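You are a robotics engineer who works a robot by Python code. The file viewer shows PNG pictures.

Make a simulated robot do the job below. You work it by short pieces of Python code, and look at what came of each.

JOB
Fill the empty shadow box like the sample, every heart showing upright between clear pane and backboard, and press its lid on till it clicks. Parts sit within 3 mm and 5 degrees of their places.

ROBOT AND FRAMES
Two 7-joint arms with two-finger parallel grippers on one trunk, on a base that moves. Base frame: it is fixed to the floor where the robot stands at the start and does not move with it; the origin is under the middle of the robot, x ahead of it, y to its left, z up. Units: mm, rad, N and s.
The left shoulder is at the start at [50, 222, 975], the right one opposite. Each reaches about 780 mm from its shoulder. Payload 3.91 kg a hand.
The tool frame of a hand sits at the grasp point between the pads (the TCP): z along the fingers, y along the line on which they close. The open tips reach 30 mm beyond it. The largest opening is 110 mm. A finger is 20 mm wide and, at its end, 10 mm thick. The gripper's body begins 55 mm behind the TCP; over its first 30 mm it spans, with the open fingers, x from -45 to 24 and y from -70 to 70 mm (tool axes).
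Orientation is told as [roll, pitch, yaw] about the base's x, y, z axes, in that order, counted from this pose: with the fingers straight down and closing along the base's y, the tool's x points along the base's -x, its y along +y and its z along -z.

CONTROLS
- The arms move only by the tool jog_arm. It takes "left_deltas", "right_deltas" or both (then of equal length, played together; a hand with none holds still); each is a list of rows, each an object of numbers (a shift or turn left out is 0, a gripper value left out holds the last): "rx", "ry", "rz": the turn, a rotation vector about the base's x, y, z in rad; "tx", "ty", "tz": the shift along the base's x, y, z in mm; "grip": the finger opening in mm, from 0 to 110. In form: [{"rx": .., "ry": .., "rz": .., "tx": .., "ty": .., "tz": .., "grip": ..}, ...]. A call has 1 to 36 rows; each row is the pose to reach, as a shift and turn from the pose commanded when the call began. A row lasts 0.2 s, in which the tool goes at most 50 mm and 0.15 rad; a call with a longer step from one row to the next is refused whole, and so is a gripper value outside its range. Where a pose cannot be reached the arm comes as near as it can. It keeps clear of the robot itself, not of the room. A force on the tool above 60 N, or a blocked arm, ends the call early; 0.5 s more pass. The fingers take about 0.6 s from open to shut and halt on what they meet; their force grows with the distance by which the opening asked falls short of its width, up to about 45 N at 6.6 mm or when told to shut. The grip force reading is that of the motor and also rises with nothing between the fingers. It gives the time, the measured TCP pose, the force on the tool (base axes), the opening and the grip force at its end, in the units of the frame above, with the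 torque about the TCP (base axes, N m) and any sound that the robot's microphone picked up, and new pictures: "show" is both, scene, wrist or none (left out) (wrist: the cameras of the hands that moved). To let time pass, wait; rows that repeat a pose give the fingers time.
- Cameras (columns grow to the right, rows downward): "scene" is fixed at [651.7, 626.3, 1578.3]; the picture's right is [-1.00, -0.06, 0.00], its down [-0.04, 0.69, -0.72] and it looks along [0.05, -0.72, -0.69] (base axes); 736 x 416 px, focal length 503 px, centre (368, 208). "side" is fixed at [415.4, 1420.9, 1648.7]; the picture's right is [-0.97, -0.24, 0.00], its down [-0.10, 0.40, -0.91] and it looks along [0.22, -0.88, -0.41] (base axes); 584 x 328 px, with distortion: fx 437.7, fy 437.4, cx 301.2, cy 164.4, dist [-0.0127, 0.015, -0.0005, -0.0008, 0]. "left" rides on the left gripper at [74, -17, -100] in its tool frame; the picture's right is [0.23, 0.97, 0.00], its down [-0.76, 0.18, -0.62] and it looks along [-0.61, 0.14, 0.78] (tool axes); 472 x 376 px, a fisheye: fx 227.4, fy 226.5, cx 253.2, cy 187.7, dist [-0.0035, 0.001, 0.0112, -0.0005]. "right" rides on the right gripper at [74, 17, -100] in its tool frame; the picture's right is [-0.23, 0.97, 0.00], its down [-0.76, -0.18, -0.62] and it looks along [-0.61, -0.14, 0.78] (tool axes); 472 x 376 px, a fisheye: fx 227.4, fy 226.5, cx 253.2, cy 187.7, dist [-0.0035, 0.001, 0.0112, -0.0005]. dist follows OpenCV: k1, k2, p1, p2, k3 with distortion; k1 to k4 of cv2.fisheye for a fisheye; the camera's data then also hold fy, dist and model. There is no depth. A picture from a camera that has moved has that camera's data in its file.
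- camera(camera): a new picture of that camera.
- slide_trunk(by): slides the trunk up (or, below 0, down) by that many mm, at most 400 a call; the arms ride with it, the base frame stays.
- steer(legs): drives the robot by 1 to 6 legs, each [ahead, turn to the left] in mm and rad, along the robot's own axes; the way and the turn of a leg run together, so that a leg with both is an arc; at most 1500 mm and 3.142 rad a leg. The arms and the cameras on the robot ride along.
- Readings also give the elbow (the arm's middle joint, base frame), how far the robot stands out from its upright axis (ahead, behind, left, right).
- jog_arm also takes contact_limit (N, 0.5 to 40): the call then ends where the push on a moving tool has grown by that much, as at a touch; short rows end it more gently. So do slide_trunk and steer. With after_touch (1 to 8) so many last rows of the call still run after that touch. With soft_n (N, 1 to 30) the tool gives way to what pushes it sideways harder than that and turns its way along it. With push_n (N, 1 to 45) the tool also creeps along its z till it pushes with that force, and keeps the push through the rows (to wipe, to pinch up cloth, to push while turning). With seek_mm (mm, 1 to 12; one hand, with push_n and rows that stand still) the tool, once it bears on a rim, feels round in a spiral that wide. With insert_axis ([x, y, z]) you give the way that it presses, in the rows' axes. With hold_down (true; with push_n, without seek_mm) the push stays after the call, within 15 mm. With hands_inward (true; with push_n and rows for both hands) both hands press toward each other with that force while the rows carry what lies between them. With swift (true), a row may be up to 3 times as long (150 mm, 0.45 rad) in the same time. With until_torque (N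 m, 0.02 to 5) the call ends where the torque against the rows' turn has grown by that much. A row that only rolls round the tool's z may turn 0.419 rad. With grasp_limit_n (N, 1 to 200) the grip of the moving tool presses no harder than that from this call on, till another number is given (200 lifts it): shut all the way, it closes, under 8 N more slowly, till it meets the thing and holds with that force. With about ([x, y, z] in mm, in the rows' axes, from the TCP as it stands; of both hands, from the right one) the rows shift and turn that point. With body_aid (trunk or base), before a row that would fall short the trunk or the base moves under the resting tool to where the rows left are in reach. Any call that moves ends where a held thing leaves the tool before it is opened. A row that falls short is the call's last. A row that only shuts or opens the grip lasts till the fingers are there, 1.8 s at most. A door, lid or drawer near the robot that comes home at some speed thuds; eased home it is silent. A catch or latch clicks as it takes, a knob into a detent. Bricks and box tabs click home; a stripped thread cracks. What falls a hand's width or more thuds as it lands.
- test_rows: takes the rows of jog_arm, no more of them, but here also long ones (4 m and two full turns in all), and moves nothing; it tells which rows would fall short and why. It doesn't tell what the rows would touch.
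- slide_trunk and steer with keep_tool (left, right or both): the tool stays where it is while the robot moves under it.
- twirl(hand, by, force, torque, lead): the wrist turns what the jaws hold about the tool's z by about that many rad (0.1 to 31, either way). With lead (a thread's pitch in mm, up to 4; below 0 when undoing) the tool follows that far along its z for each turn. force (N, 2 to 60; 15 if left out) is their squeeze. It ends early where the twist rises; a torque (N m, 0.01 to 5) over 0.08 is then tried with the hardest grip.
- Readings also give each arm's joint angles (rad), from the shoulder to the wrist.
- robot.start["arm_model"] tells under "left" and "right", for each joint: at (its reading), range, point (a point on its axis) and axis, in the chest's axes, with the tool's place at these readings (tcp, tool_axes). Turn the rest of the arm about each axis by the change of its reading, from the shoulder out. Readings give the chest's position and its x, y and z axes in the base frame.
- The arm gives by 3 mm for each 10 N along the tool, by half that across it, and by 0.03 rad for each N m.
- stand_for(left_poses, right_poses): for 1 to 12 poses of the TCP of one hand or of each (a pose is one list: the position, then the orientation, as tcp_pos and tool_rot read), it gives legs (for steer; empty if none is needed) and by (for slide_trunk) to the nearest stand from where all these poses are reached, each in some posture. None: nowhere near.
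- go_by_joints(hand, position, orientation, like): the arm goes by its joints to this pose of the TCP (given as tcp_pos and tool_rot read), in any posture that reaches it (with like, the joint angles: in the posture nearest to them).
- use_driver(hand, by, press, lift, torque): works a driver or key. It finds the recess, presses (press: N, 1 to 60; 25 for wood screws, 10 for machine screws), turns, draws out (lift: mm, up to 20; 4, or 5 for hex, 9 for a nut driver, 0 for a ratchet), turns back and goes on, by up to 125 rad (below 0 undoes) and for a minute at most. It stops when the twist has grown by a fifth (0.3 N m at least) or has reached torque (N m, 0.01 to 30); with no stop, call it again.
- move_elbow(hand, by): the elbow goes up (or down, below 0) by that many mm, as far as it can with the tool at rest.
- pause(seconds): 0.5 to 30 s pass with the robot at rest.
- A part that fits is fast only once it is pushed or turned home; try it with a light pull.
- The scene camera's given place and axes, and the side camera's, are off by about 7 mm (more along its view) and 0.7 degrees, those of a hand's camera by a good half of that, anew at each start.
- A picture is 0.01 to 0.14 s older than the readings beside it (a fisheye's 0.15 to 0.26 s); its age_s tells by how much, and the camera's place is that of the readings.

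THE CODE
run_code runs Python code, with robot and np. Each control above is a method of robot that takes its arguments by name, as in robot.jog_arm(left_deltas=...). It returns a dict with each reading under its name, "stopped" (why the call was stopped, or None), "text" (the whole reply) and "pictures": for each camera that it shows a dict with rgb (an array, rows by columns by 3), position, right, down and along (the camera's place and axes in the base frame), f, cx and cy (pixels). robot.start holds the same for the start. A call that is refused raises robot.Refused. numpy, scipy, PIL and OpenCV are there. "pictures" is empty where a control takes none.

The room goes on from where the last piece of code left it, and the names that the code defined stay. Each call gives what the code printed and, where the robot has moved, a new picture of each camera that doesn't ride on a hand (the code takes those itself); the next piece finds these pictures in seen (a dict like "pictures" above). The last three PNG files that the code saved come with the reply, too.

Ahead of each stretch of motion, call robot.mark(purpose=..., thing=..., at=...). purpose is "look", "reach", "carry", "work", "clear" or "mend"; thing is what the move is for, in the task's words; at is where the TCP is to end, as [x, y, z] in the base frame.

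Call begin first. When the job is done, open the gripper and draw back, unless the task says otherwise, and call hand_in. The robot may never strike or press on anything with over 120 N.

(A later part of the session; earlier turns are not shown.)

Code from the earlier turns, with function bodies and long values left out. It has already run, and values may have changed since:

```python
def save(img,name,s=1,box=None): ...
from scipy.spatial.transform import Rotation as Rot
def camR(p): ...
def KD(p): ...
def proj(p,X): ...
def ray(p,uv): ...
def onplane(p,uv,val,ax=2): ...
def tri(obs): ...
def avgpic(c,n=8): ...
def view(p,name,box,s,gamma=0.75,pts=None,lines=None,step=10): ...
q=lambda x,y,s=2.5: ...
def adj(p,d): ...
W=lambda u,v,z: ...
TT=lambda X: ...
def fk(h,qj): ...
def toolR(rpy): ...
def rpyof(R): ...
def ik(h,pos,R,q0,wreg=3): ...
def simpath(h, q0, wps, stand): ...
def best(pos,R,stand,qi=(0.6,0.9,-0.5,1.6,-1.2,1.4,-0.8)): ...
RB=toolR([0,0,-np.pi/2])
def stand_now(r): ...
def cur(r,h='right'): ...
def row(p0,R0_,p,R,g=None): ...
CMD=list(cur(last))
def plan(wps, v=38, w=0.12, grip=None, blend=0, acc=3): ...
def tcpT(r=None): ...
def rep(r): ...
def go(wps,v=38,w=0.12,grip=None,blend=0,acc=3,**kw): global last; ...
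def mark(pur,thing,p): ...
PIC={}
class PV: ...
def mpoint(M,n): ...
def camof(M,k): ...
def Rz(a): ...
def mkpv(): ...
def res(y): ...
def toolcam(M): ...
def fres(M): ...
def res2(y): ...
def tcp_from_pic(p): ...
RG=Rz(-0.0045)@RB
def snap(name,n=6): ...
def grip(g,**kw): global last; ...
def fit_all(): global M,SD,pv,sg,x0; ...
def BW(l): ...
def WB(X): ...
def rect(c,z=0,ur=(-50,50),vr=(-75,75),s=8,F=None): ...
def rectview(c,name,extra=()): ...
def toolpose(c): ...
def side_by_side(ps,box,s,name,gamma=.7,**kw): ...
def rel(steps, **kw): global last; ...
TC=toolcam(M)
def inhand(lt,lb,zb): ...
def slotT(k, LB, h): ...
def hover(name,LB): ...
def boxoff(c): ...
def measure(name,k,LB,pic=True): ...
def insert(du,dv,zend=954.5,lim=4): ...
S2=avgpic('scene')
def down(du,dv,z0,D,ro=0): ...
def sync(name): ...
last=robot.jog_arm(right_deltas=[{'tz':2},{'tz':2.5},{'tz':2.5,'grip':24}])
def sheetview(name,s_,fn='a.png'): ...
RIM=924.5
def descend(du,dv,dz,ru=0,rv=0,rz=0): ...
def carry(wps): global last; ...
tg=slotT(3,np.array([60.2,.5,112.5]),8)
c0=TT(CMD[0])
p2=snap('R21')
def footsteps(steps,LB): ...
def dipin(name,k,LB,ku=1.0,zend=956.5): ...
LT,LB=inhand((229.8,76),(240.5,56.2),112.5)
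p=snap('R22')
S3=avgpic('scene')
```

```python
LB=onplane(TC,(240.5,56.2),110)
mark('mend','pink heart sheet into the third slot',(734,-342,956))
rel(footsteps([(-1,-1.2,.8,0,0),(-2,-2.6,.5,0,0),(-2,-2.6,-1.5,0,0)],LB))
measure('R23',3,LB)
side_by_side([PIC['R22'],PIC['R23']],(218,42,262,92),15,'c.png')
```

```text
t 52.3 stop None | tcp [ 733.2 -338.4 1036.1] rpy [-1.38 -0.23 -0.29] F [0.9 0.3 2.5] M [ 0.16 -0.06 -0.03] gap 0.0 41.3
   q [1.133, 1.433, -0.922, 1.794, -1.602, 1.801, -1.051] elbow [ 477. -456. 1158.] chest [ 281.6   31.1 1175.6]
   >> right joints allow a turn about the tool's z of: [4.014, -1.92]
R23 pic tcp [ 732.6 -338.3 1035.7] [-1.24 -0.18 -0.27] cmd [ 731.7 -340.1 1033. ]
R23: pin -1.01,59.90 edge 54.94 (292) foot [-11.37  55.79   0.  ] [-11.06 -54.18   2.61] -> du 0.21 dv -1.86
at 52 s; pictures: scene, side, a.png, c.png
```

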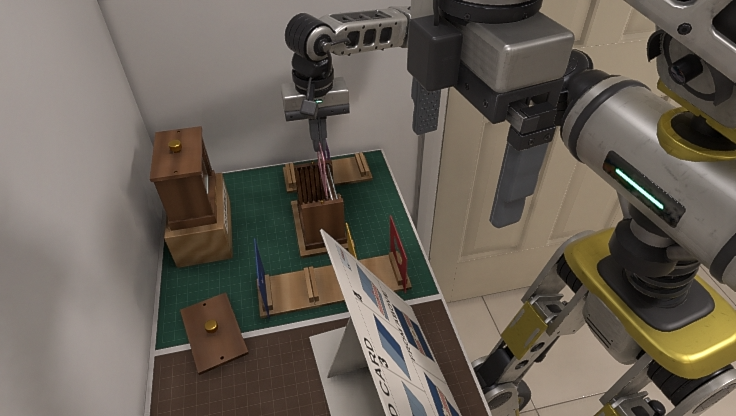

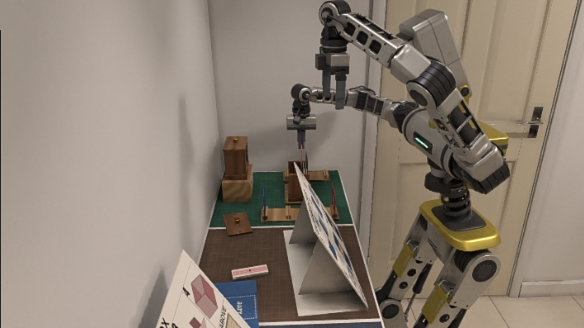

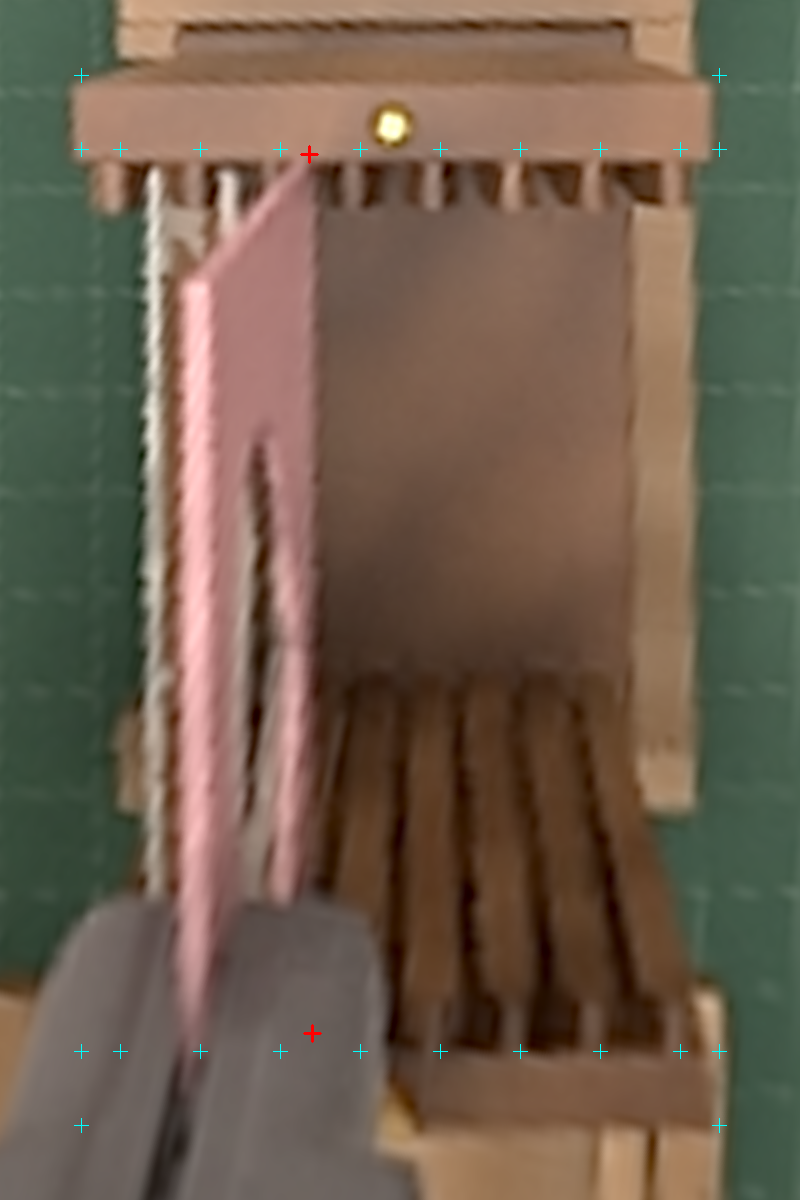

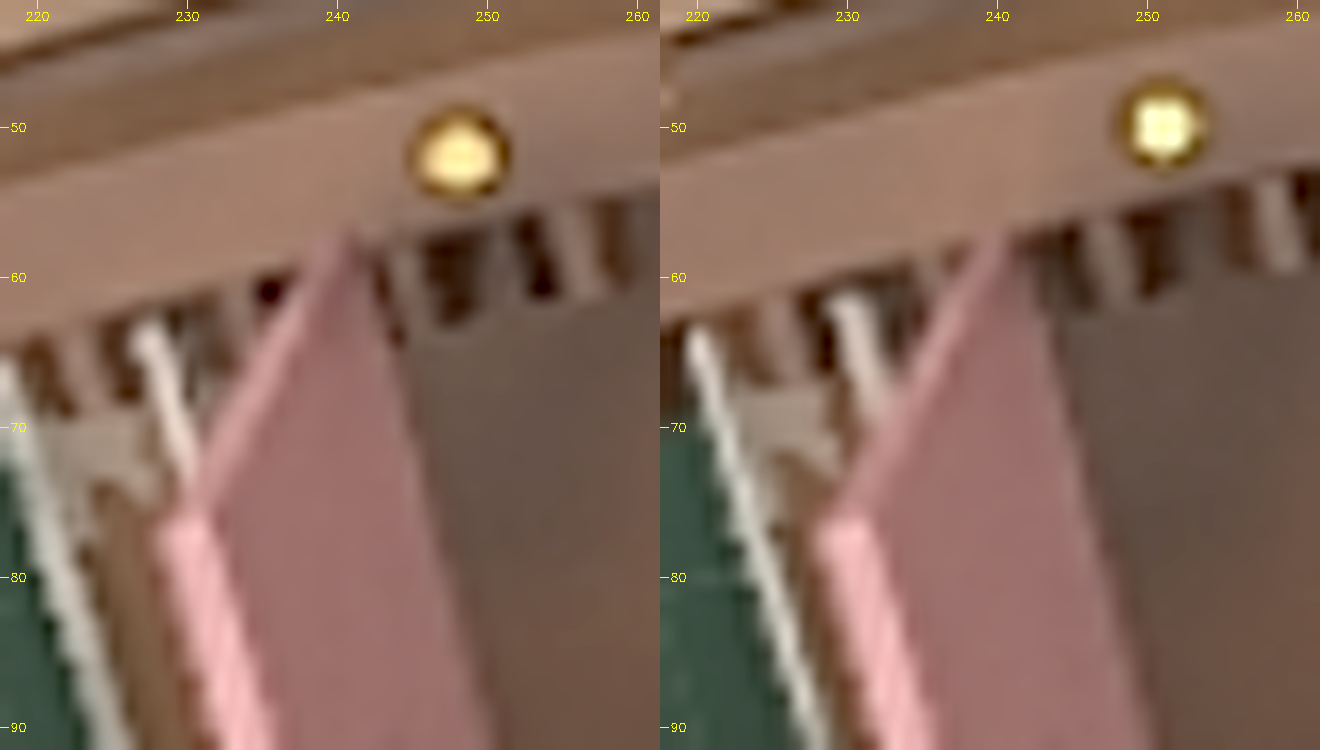

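```python
st=[(0,-.7,1.8,0,0),(0,-2.2,1.5,-.2,0),(0,-2.3,-.2,-.2,0),(0,-2.2,-.5,-.2,0),(0,-.5,-.9,-.2,0),(0,-.3,-3,-.2,0),(.2,-.6,-6,.5,0),(.2,-1,-9,1.1,0)]
st+=[(.3,-1.3,-z,1.3,.1) for z in np.linspace(9,78,15)[1:]]
rel(footsteps(st,LB),contact_limit=4.5)
p=snap('R24'); view(p,'a.png',(150,20,350,240),5)
```

```text
t 57.1 stop None | tcp [ 732.7 -343.   958.2] rpy [ 0.11  0.06 -0.13] F [ 1.4  0.2 -0.4] M [ 0.03 -0.15  0.03] gap 0.0 41.6
   q [0.969, 1.457, -1.011, 1.782, -1.639, 1.548, -1.084] elbow [ 470. -459. 1154.] chest [ 282.    30.8 1175.6]
   >> right joints allow a turn about the tool's z of: [4.014, -1.92]
R24 pic tcp [ 734.  -341.7  958.4] [ 0.15  0.2  -0.1 ] cmd [ 732.2 -343.9  954.9]
at 57 s; pictures: scene, side, a.png
```

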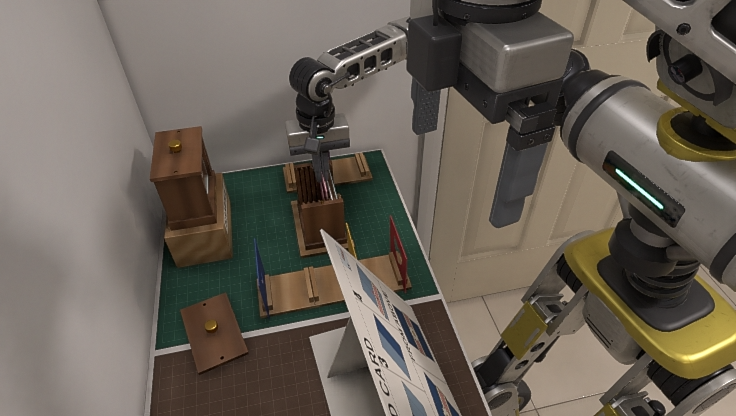

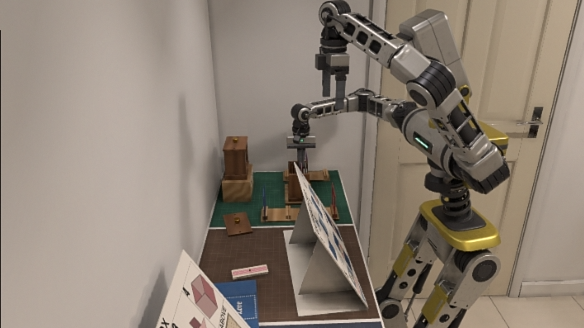

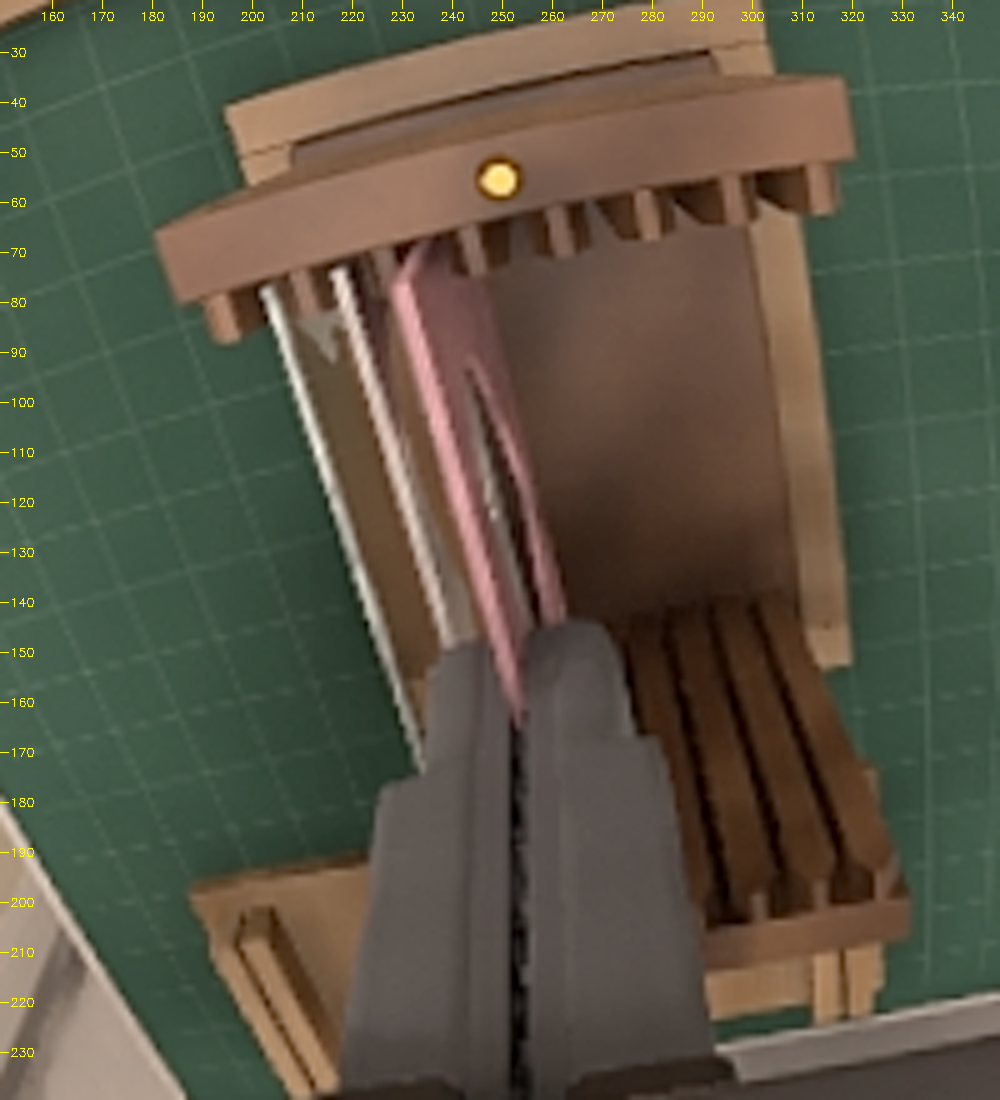

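```python
mark('clear','pink heart sheet',(733,-342,978))
grip(24)
p=snap('R25'); view(p,'b.png',(150,20,350,240),5); sync('R25')
mark('reach','red heart sheet',(620,-179,921))
go([((728,-335,978),RG),((626,-189,975),RG),((620,-179,958),RG)],v=32,blend=10)
p=snap('R26'); sheetview('R26','red')
```

```text
t 57.8 stop None | tcp [ 732.4 -343.1  958. ] rpy [ 0.11  0.17 -0.12] F [-0.4  0.5 -0.6] M [-0.    0.02  0.01] gap 24.4 0.0
   q [0.969, 1.459, -1.011, 1.782, -1.639, 1.548, -1.084] elbow [ 470. -459. 1154.] chest [ 281.8   30.8 1175.6]
   >> right_mean force: [0.57, -0.04, 0.0]
   >> right joints allow a turn about the tool's z of: [4.014, -1.92]
R25 pic tcp [ 733.7 -341.8  958.2] [ 0.13  0.22 -0.1 ] cmd [ 732.2 -343.9  954.9]
t 60.1 stop None | tcp [ 619.8 -179.5  955.9] rpy [-0.06 -0.11 -0.01] F [ 0.3 -0.1 -0.7] M [ 0.01  0.03 -0.02] gap 24.4 0.0
   q [0.934, 1.302, -1.016, 2.393, -1.728, 1.644, -0.351] elbow [ 497. -441. 1127.] chest [ 281.8   30.8 1175.6]
   >> right joints allow a turn about the tool's z of: [3.316, -2.618]
R26 pic tcp [ 621.9 -178.7  955.5] [-0.1  -0.03 -0.11] cmd [ 620. -179.  958.]
model [ 619.917 -175.319   -0.002    0.023] tcp [ 621.845 -178.992  955.727]
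at 60 s; pictures: scene, side, b.png, a.png
```

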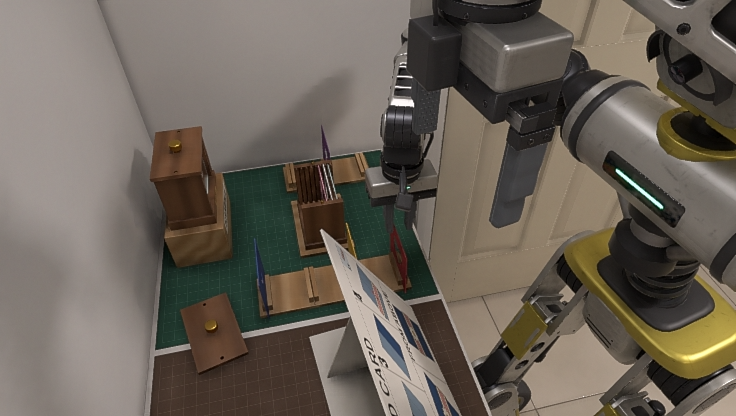

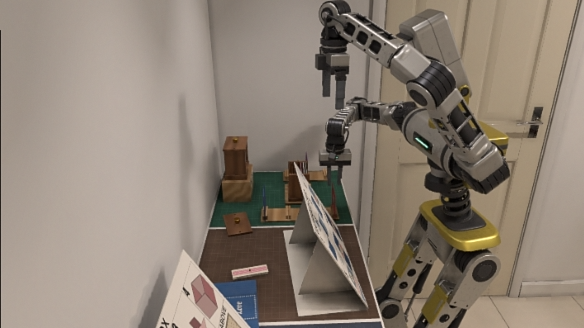

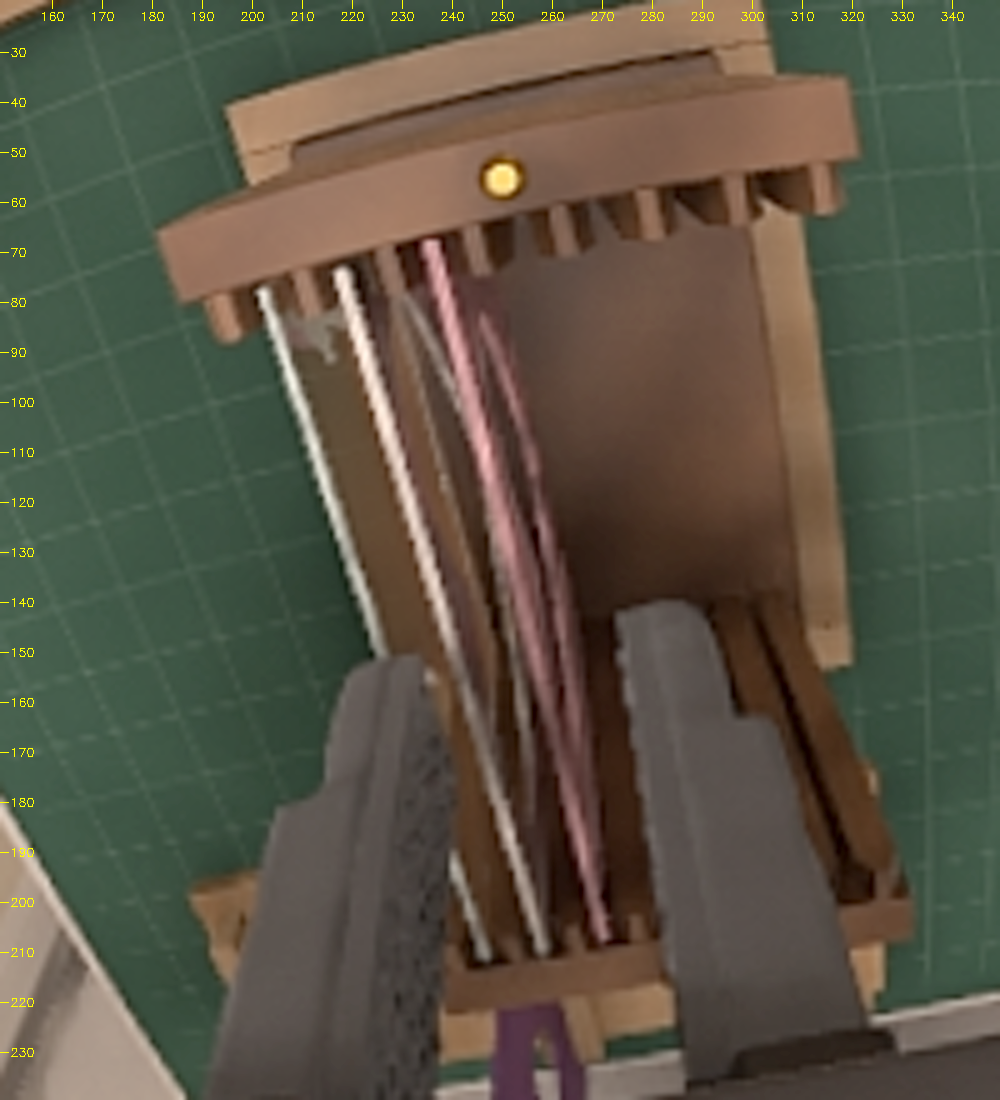

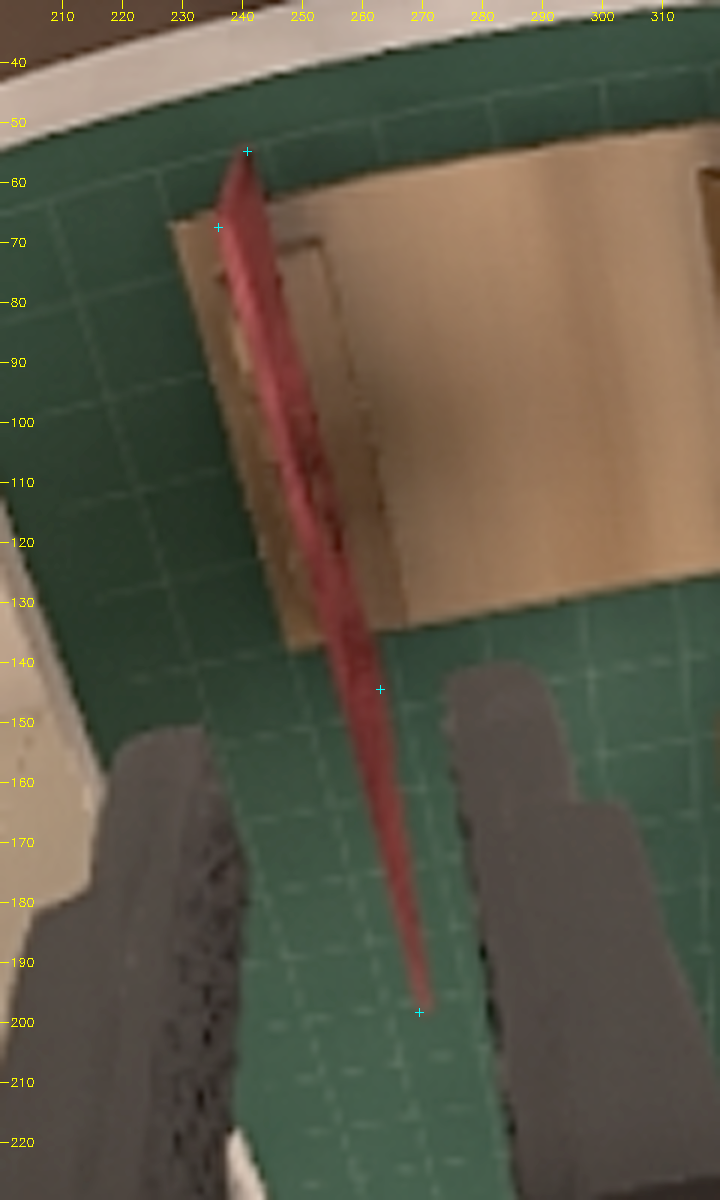

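```python
TILT=4.
RT=Rz(-.004)@Rot.from_rotvec([-np.radians(TILT),0,0]).as_matrix()@RB
def hoverT(k,LB,g=2.3,h=7): return TT(BW([-40+10*k,55.6-g,h])[0])-RT@LB
descend(-1.2,0,-34.7,0,0,-.1)
grip(0)
p=snap('R27')
assert abs(TT(last['right_wrist_torque'])[1])<.25
CMD[0]=CMD[0]+[0,0,-1.2]
mark('carry','red heart sheet into the fourth slot',(744,-342,957))
LB=np.array([60,.4,111.]); tg=hoverT(4,LB); c0=TT(CMD[0]); print(tg)
carry([((c0[0],c0[1]-8,1056),RG),((tg[0]-16,tg[1]+20,1058),RT),(tg,RT)])
p2=snap('R28')
side_by_side([p,p2],(218,42,262,92),15,'b.png')
measure('R28',4,LB)
```

```text
t 61.2 stop None | tcp [ 620.3 -179.5  920.2] rpy [-0.06 -0.06 -0.01] F [-0.1 -0.2 -1. ] M [-0.02 -0.    0.01] gap 24.4 0.0
   q [0.895, 1.3, -1.121, 2.368, -1.838, 1.55, -0.36] elbow [ 500. -438. 1122.] chest [ 281.8   30.8 1176. ]
   >> right joints allow a turn about the tool's z of: [3.316, -2.618]
t 61.8 stop None | tcp [ 620.  -179.7  920.2] rpy [-0.06  0.11 -0.01] F [-0.6 -0.4 -0.5] M [-0.01  0.04  0.05] gap 0.4 43.3
   q [0.894, 1.3, -1.121, 2.368, -1.836, 1.55, -0.36] elbow [ 500. -438. 1122.] chest [ 281.8   30.8 1176. ]
   >> right_mean force: [-0.07, 0.03, 0.19]
   >> right joints allow a turn about the tool's z of: [3.316, -2.618]
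R27 pic tcp [ 620.5 -179.3  921.4] [-0.04 -0.05 -0.11] cmd [ 618.8 -179.   923.3]
[ 743.937 -336.05  1046.402]
t 65.6 stop None | tcp [ 746.1 -337.3 1045.2] rpy [-3.9   0.23  0.04] F [0.3 0.  0.7] M [-0.01  0.01  0.01] gap 0.4 43.6
   q [1.143, 1.353, -0.878, 1.744, -1.674, 1.894, -1.056] elbow [ 500. -448. 1157.] chest [ 281.9   30.8 1176. ]
   >> right joints allow a turn about the tool's z of: [4.014, -1.92]
R28 pic tcp [ 746.3 -336.8 1045.5] [-3.93  0.24 -0.1 ] cmd [ 743.9 -336.1 1046.4]
R28: pin 0.86,59.54 edge 54.44 (271) foot [ 1.21 52.18  6.25] [  1.89 -57.54  14.02] -> du -0.69 dv 1.25
at 66 s; pictures: scene, side, b.png, a.png
```

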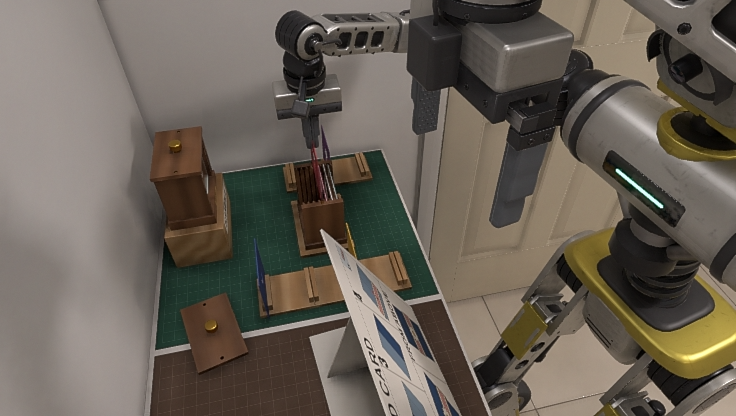

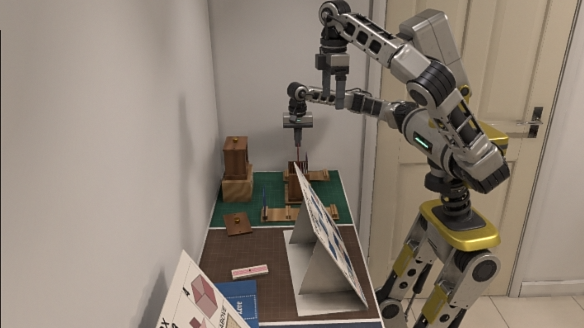

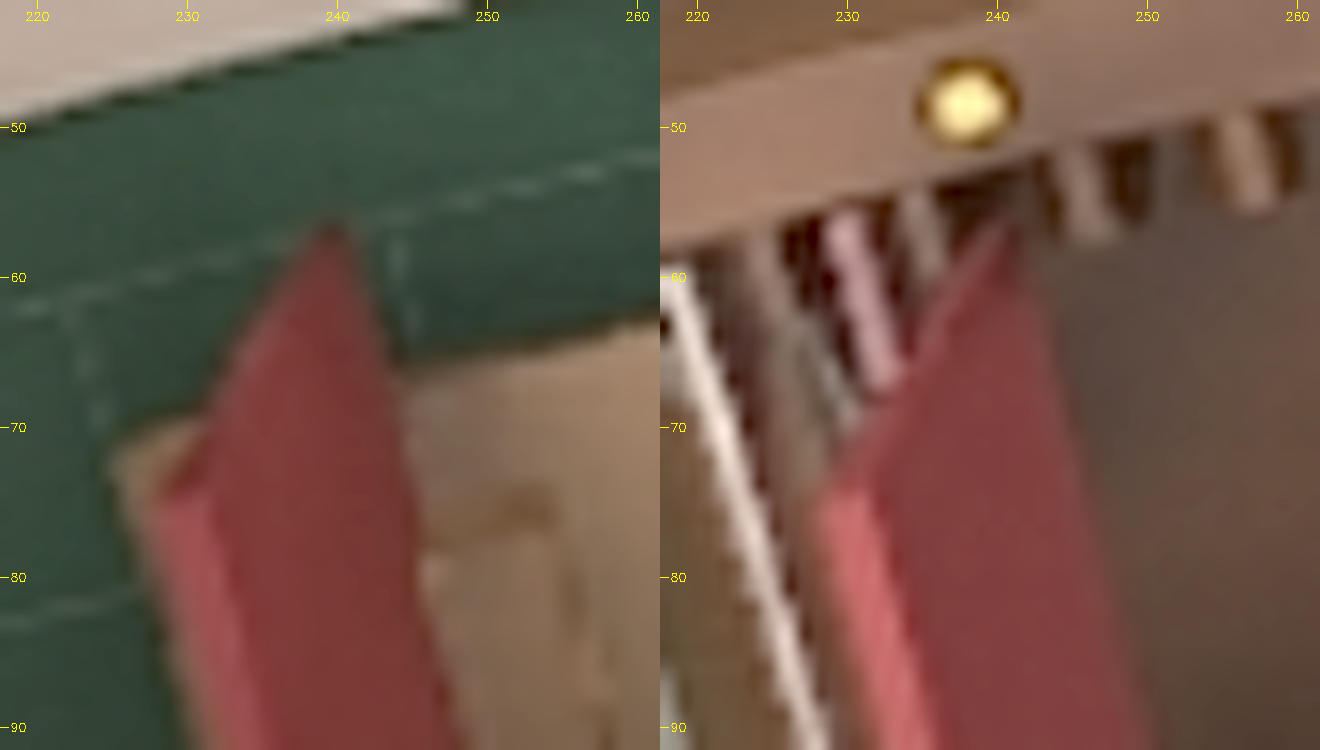

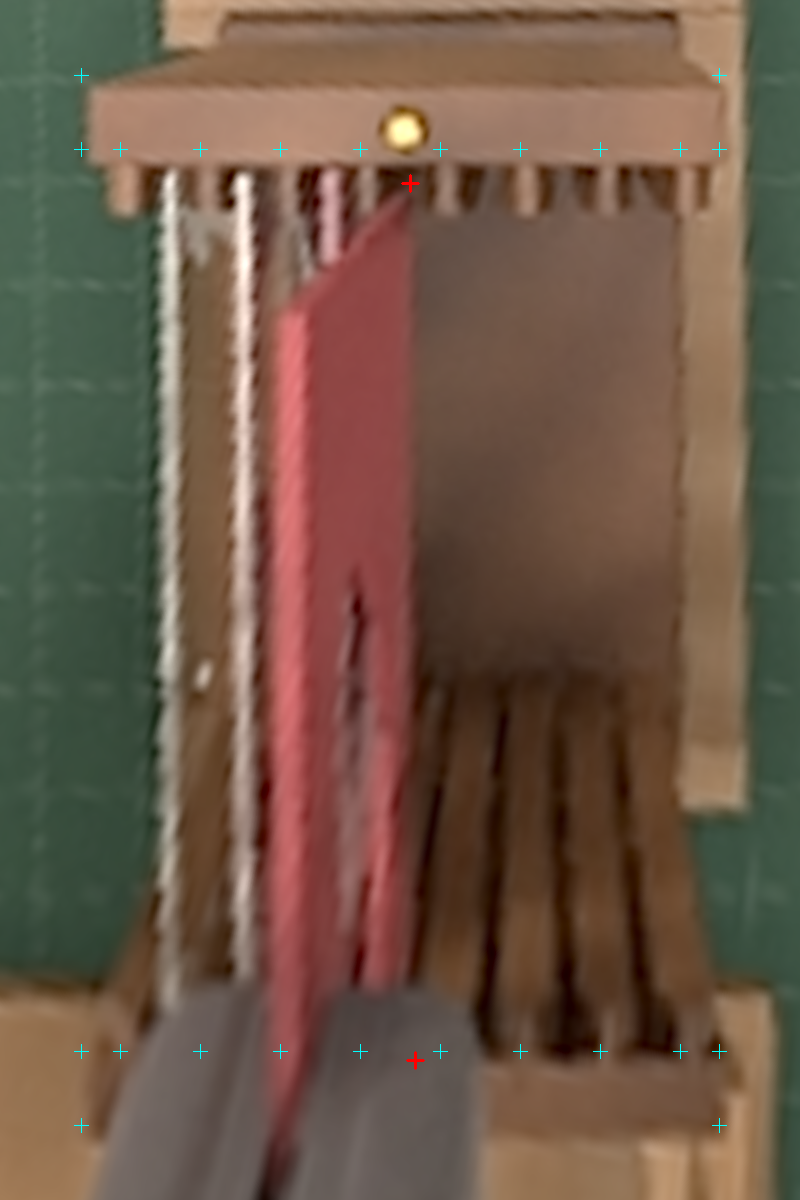

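```python
def cornerin(name,k,LB,zend=956.5):
    du,dv,h=measure(name,k,LB,False); g0=dv+1
    t1,R1_=tcp_from_pic(PIC[name]); t2,R2_=tcpT(); t=(t1+t2)/2; R=Rot.from_matrix([R1_,R2_]).mean().as_matrix()
    r0=-R@LB; h=t[2]-r0[2]-RIM
    o=np.degrees(Rot.from_matrix(R@RB.T).as_rotvec()); e=t-TT(CMD[0]); du+=.2*e[0]
    pi_=-.5*o[1]; yw=.6*(-.27-o[2]); th0=-o[0]; dend=RIM+LB[2]-zend
    print('h',h,'g0',g0,'du',du,'o',o,'e',e,'dend',dend)
    gin=g0 if 1.9<g0<3 else 2.4
    S=[((g0+gin)/2,-h/2,th0,.6),(gin,0,th0,1),(gin,3.3,th0,1),(1,4,th0,1),(-.4,4.6,th0,1),(-.2,7,th0,1),(0,10.5,th0,1),(.4,14,2.9,1),(.7,17.5,1.8,1),(.8,21,.8,1),(.8,25,0,1)]
    S+=[(.8,d,0,1) for d in np.linspace(25,dend,int(np.ceil((dend-25)/5))+1)[1:]]
    st=[]
    for g,d,th,a in S:
        rv=np.array([th0-th,pi_*a,0]); dd=np.array([du*a,g0-g,-h-d])+Rot.from_rotvec(np.radians(rv)).apply(r0)-r0
        st.append((*dd,rv[0],rv[1],yw*a))
    rel(st,contact_limit=4.5)
LT,LB=inhand((229.7,74.2),(240.5,55.8),111)
cornerin('R28',4,LB)
p=snap('R29'); view(p,'a.png',(130,20,330,240),5)
```

```text
LT [59.642  0.34  12.5  ] LB [ 60.024   0.575 111.   ]
R28: pin 0.86,59.54 edge 54.44 (271) foot [ 1.39 52.21  6.25] [  2.06 -57.51  14.02] -> du -0.86 dv 1.23
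h 6.0008038352768835 g0 2.228355743637124 du -0.41027096770356797 o [-3.915  0.233 -0.03 ] e [ 2.254 -1.016 -1.061] dend 79.0
t 70.4 stop None | tcp [ 744.  -341.6  956.9] rpy [-0.23 -0.06 -0.35] F [0.2 0.1 0.2] M [0.02 0.   0.03] gap 0.4 43.8
   q [0.939, 1.412, -0.96, 1.737, -1.669, 1.574, -1.089] elbow [ 480. -453. 1147.] chest [ 281.8   30.8 1176. ]
   >> right joints allow a turn about the tool's z of: [4.014, -1.92]
R29 pic tcp [ 744.8 -342.9  956.1] [-0.27  0.08 -0.32] cmd [ 743.3 -342.3  957.6]
at 70 s; pictures: scene, side, a.png
```

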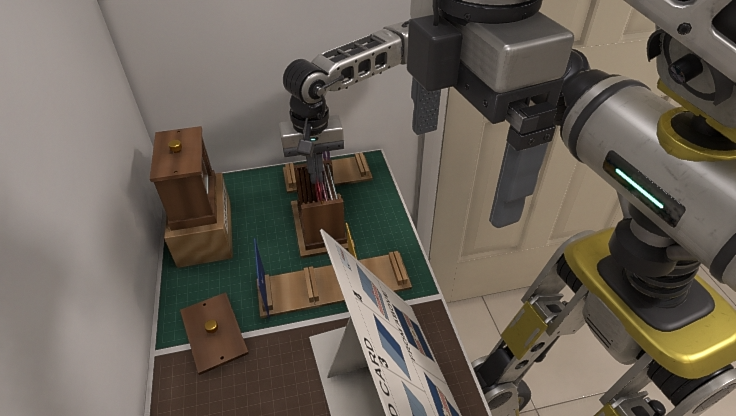

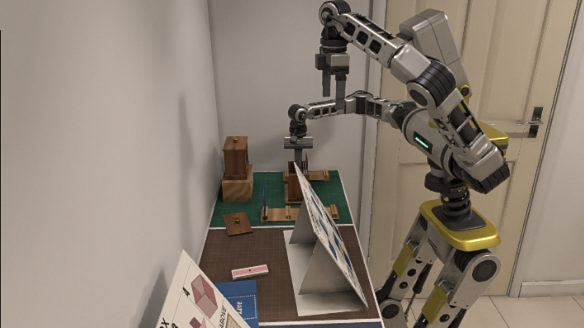

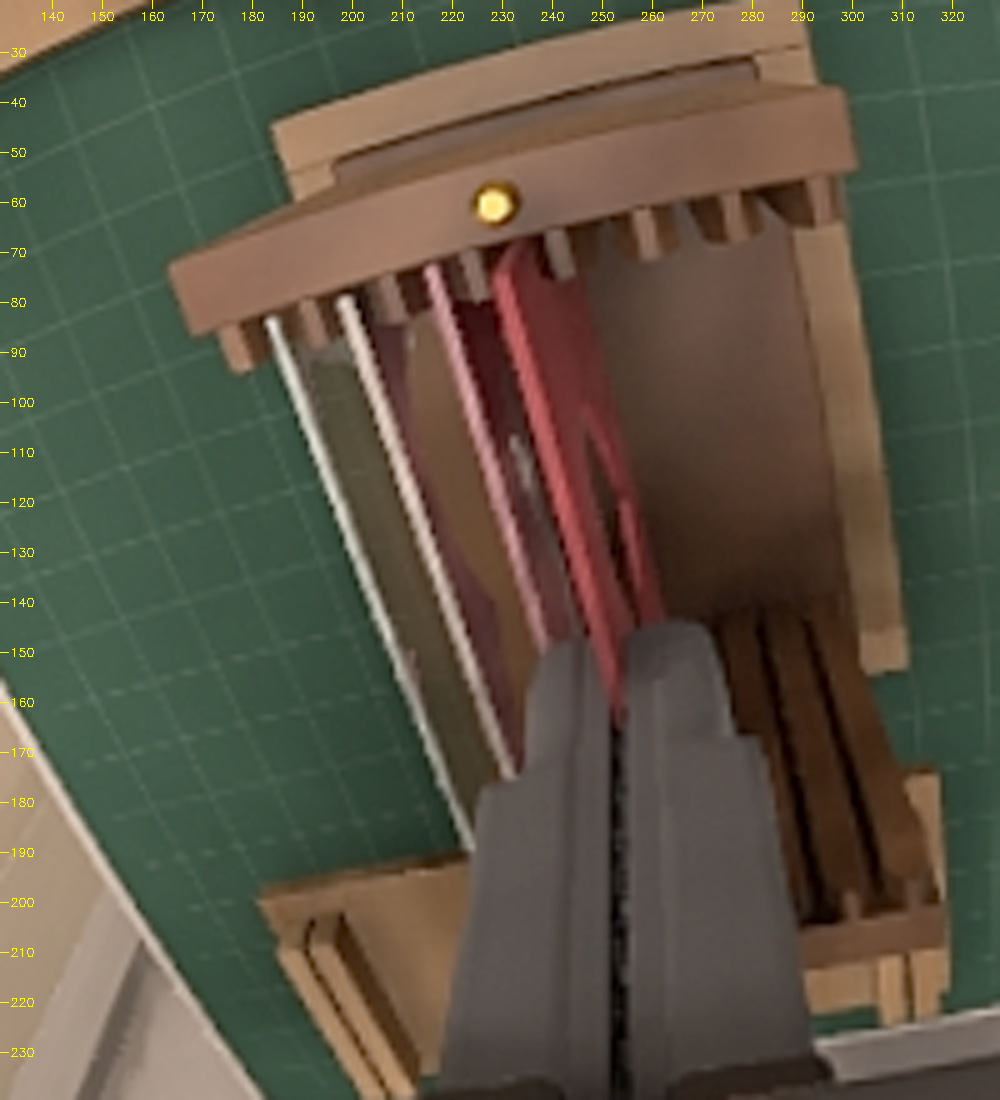

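```python
mark('clear','red heart sheet',(744,-342,978))
grip(24)
p=snap('R30'); view(p,'b.png',(130,20,330,240),5); sync('R30')
mark('reach','purple heart sheet',(704,-503,921))
go([((742,-350,978),RG),((706,-492,975),RG),((703.5,-502,958),RG)],v=32,blend=10)
p=snap('R31'); sheetview('R31','purp')
```

```text
t 71.0 stop None | tcp [ 745.4 -340.8  956.2] rpy [-0.23  0.   -0.35] F [-0.1  0.3  0. ] M [-0.01 -0.01  0.02] gap 24.1 0.1
   q [0.939, 1.408, -0.96, 1.737, -1.67, 1.576, -1.087] elbow [ 479. -453. 1149.] chest [ 281.8   30.8 1176. ]
   >> right_mean force: [-0.18, -0.3, -0.06]
   >> right joints allow a turn about the tool's z of: [4.014, -1.92]
R30 pic tcp [ 744.4 -341.5  957.2] [-0.33  0.08 -0.45] cmd [ 743.3 -342.3  957.6]
t 73.0 stop None | tcp [ 702.4 -503.2  955.5] rpy [ 0.23 -0.06 -0.35] F [ 0.4 -0.4  0.2] M [ 0.03 -0.02  0.03] gap 24.1 0.1
   q [0.838, 1.677, -1.021, 1.442, -1.47, 1.401, -1.611] elbow [ 422. -476. 1194.] chest [ 281.8   30.8 1176. ]
   >> right joints allow a turn about the tool's z of: [4.538, -1.396]
R31 pic tcp [ 703.  -503.5  959.2] [ 0.32 -0.09 -0.34] cmd [ 703.5 -502.   958. ]
model [ 704.4   -499.393   -0.002   -0.028] tcp [ 702.917 -503.772  959.362]
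at 73 s; pictures: scene, side, b.png, a.png
```

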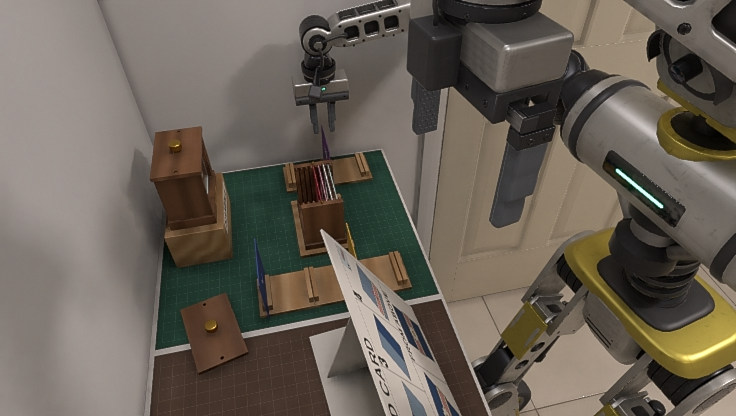

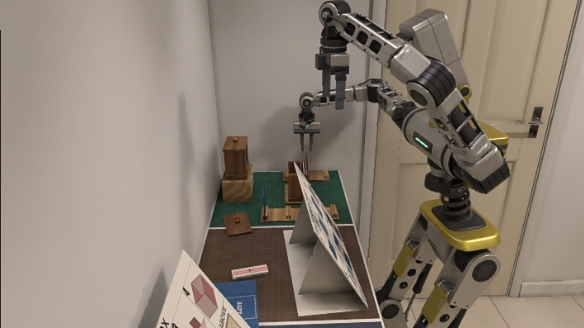

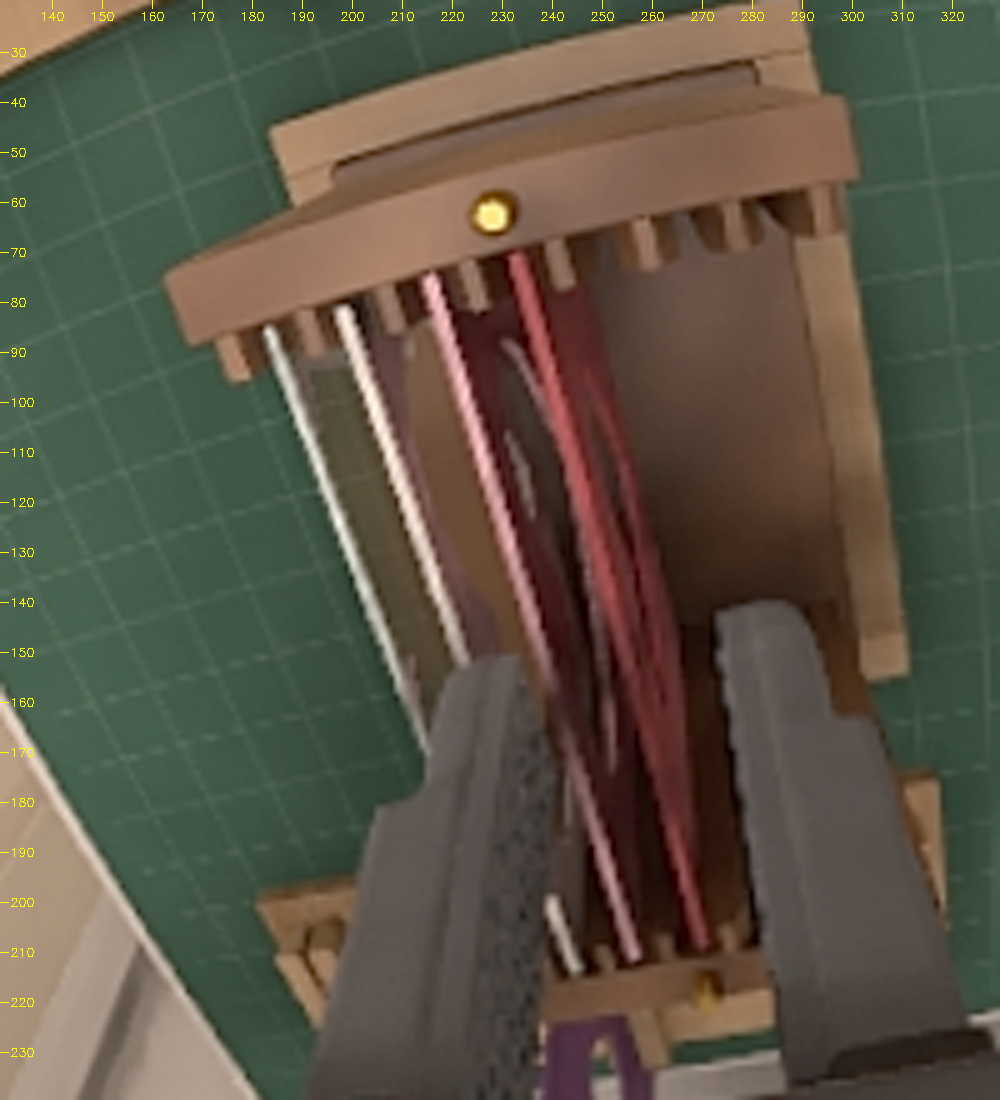

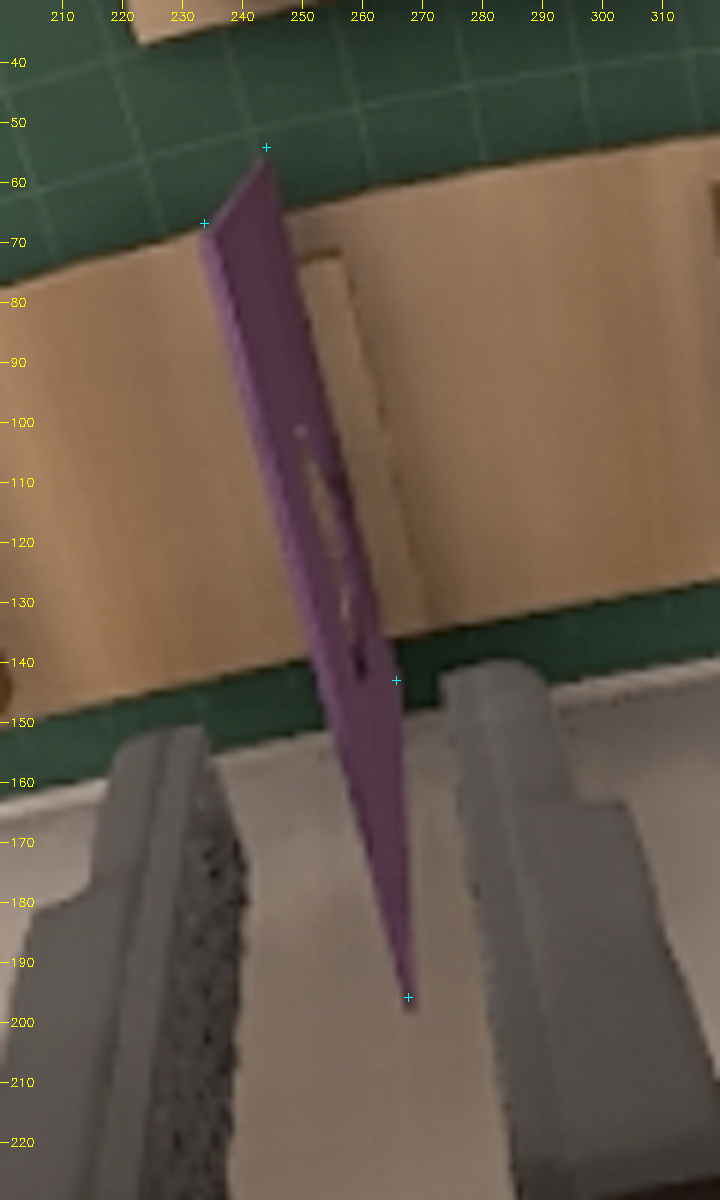

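```python
descend(1.0,-1.5,-36.7,-.15,0,.05)
grip(0)
p=snap('R32')
assert abs(TT(last['right_wrist_torque'])[1])<.25
mark('carry','purple heart sheet into the fifth slot',(754,-342,957))
LB=np.array([59.3,.4,111.]); tg=hoverT(5,LB)+[-1,0,0]; c0=TT(CMD[0]); print(tg)
carry([((c0[0],c0[1]+6,1058),RG),((tg[0]-7,tg[1]-22,1059),RT),(tg,RT)])
p2=snap('R33')
side_by_side([p,p2],(218,42,262,92),15,'b.png',gamma=.6)
measure('R33',5,LB)
```

```text
t 74.1 stop None | tcp [ 703.5 -504.3  922.8] rpy [ 0.29 -0.   -0.41] F [ 0.5 -0.1  0. ] M [ 0.   -0.02 -0.01] gap 24.1 0.0
   q [0.791, 1.644, -1.072, 1.414, -1.468, 1.304, -1.616] elbow [ 428. -470. 1186.] chest [ 281.8   30.8 1176. ]
   >> right joints allow a turn about the tool's z of: [4.538, -1.396]
t 74.7 stop None | tcp [ 703.5 -504.3  922.8] rpy [ 0.29 -0.   -0.41] F [-0.1  0.4  0.7] M [-0.01 -0.01 -0.01] gap 0.2 44.5
   q [0.791, 1.644, -1.072, 1.414, -1.468, 1.304, -1.616] elbow [ 428. -470. 1186.] chest [ 281.8   30.8 1176. ]
   >> right_mean force: [0.1, 0.13, -0.27]
   >> right joints allow a turn about the tool's z of: [4.538, -1.396]
R32 pic tcp [ 705.1 -503.9  922.6] [ 0.21  0.07 -0.35] cmd [ 704.5 -503.5  921.3]
[ 752.939 -335.401 1046.353]
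t 78.6 stop None | tcp [ 750.2 -337.2 1047.4] rpy [-3.61 -0.1  -0.52] F [-0.1  0.9 -0.6] M [-0.    0.02  0.  ] gap 0.2 43.1
   q [1.1, 1.328, -0.812, 1.723, -1.696, 1.913, -1.061] elbow [ 506. -444. 1153.] chest [ 281.8   30.8 1175.9]
   >> right joints allow a turn about the tool's z of: [4.014, -1.92]
R33 pic tcp [ 751.7 -337.3 1048.3] [-3.63 -0.09 -0.44] cmd [ 752.9 -335.4 1046.4]
R33: pin -0.25,60.33 edge 55.31 (279) foot [ 7.62 51.65  9.35] [  7.62 -58.12  16.55] -> du 2.13 dv 2.66
at 79 s; pictures: scene, side, b.png, a.png
```

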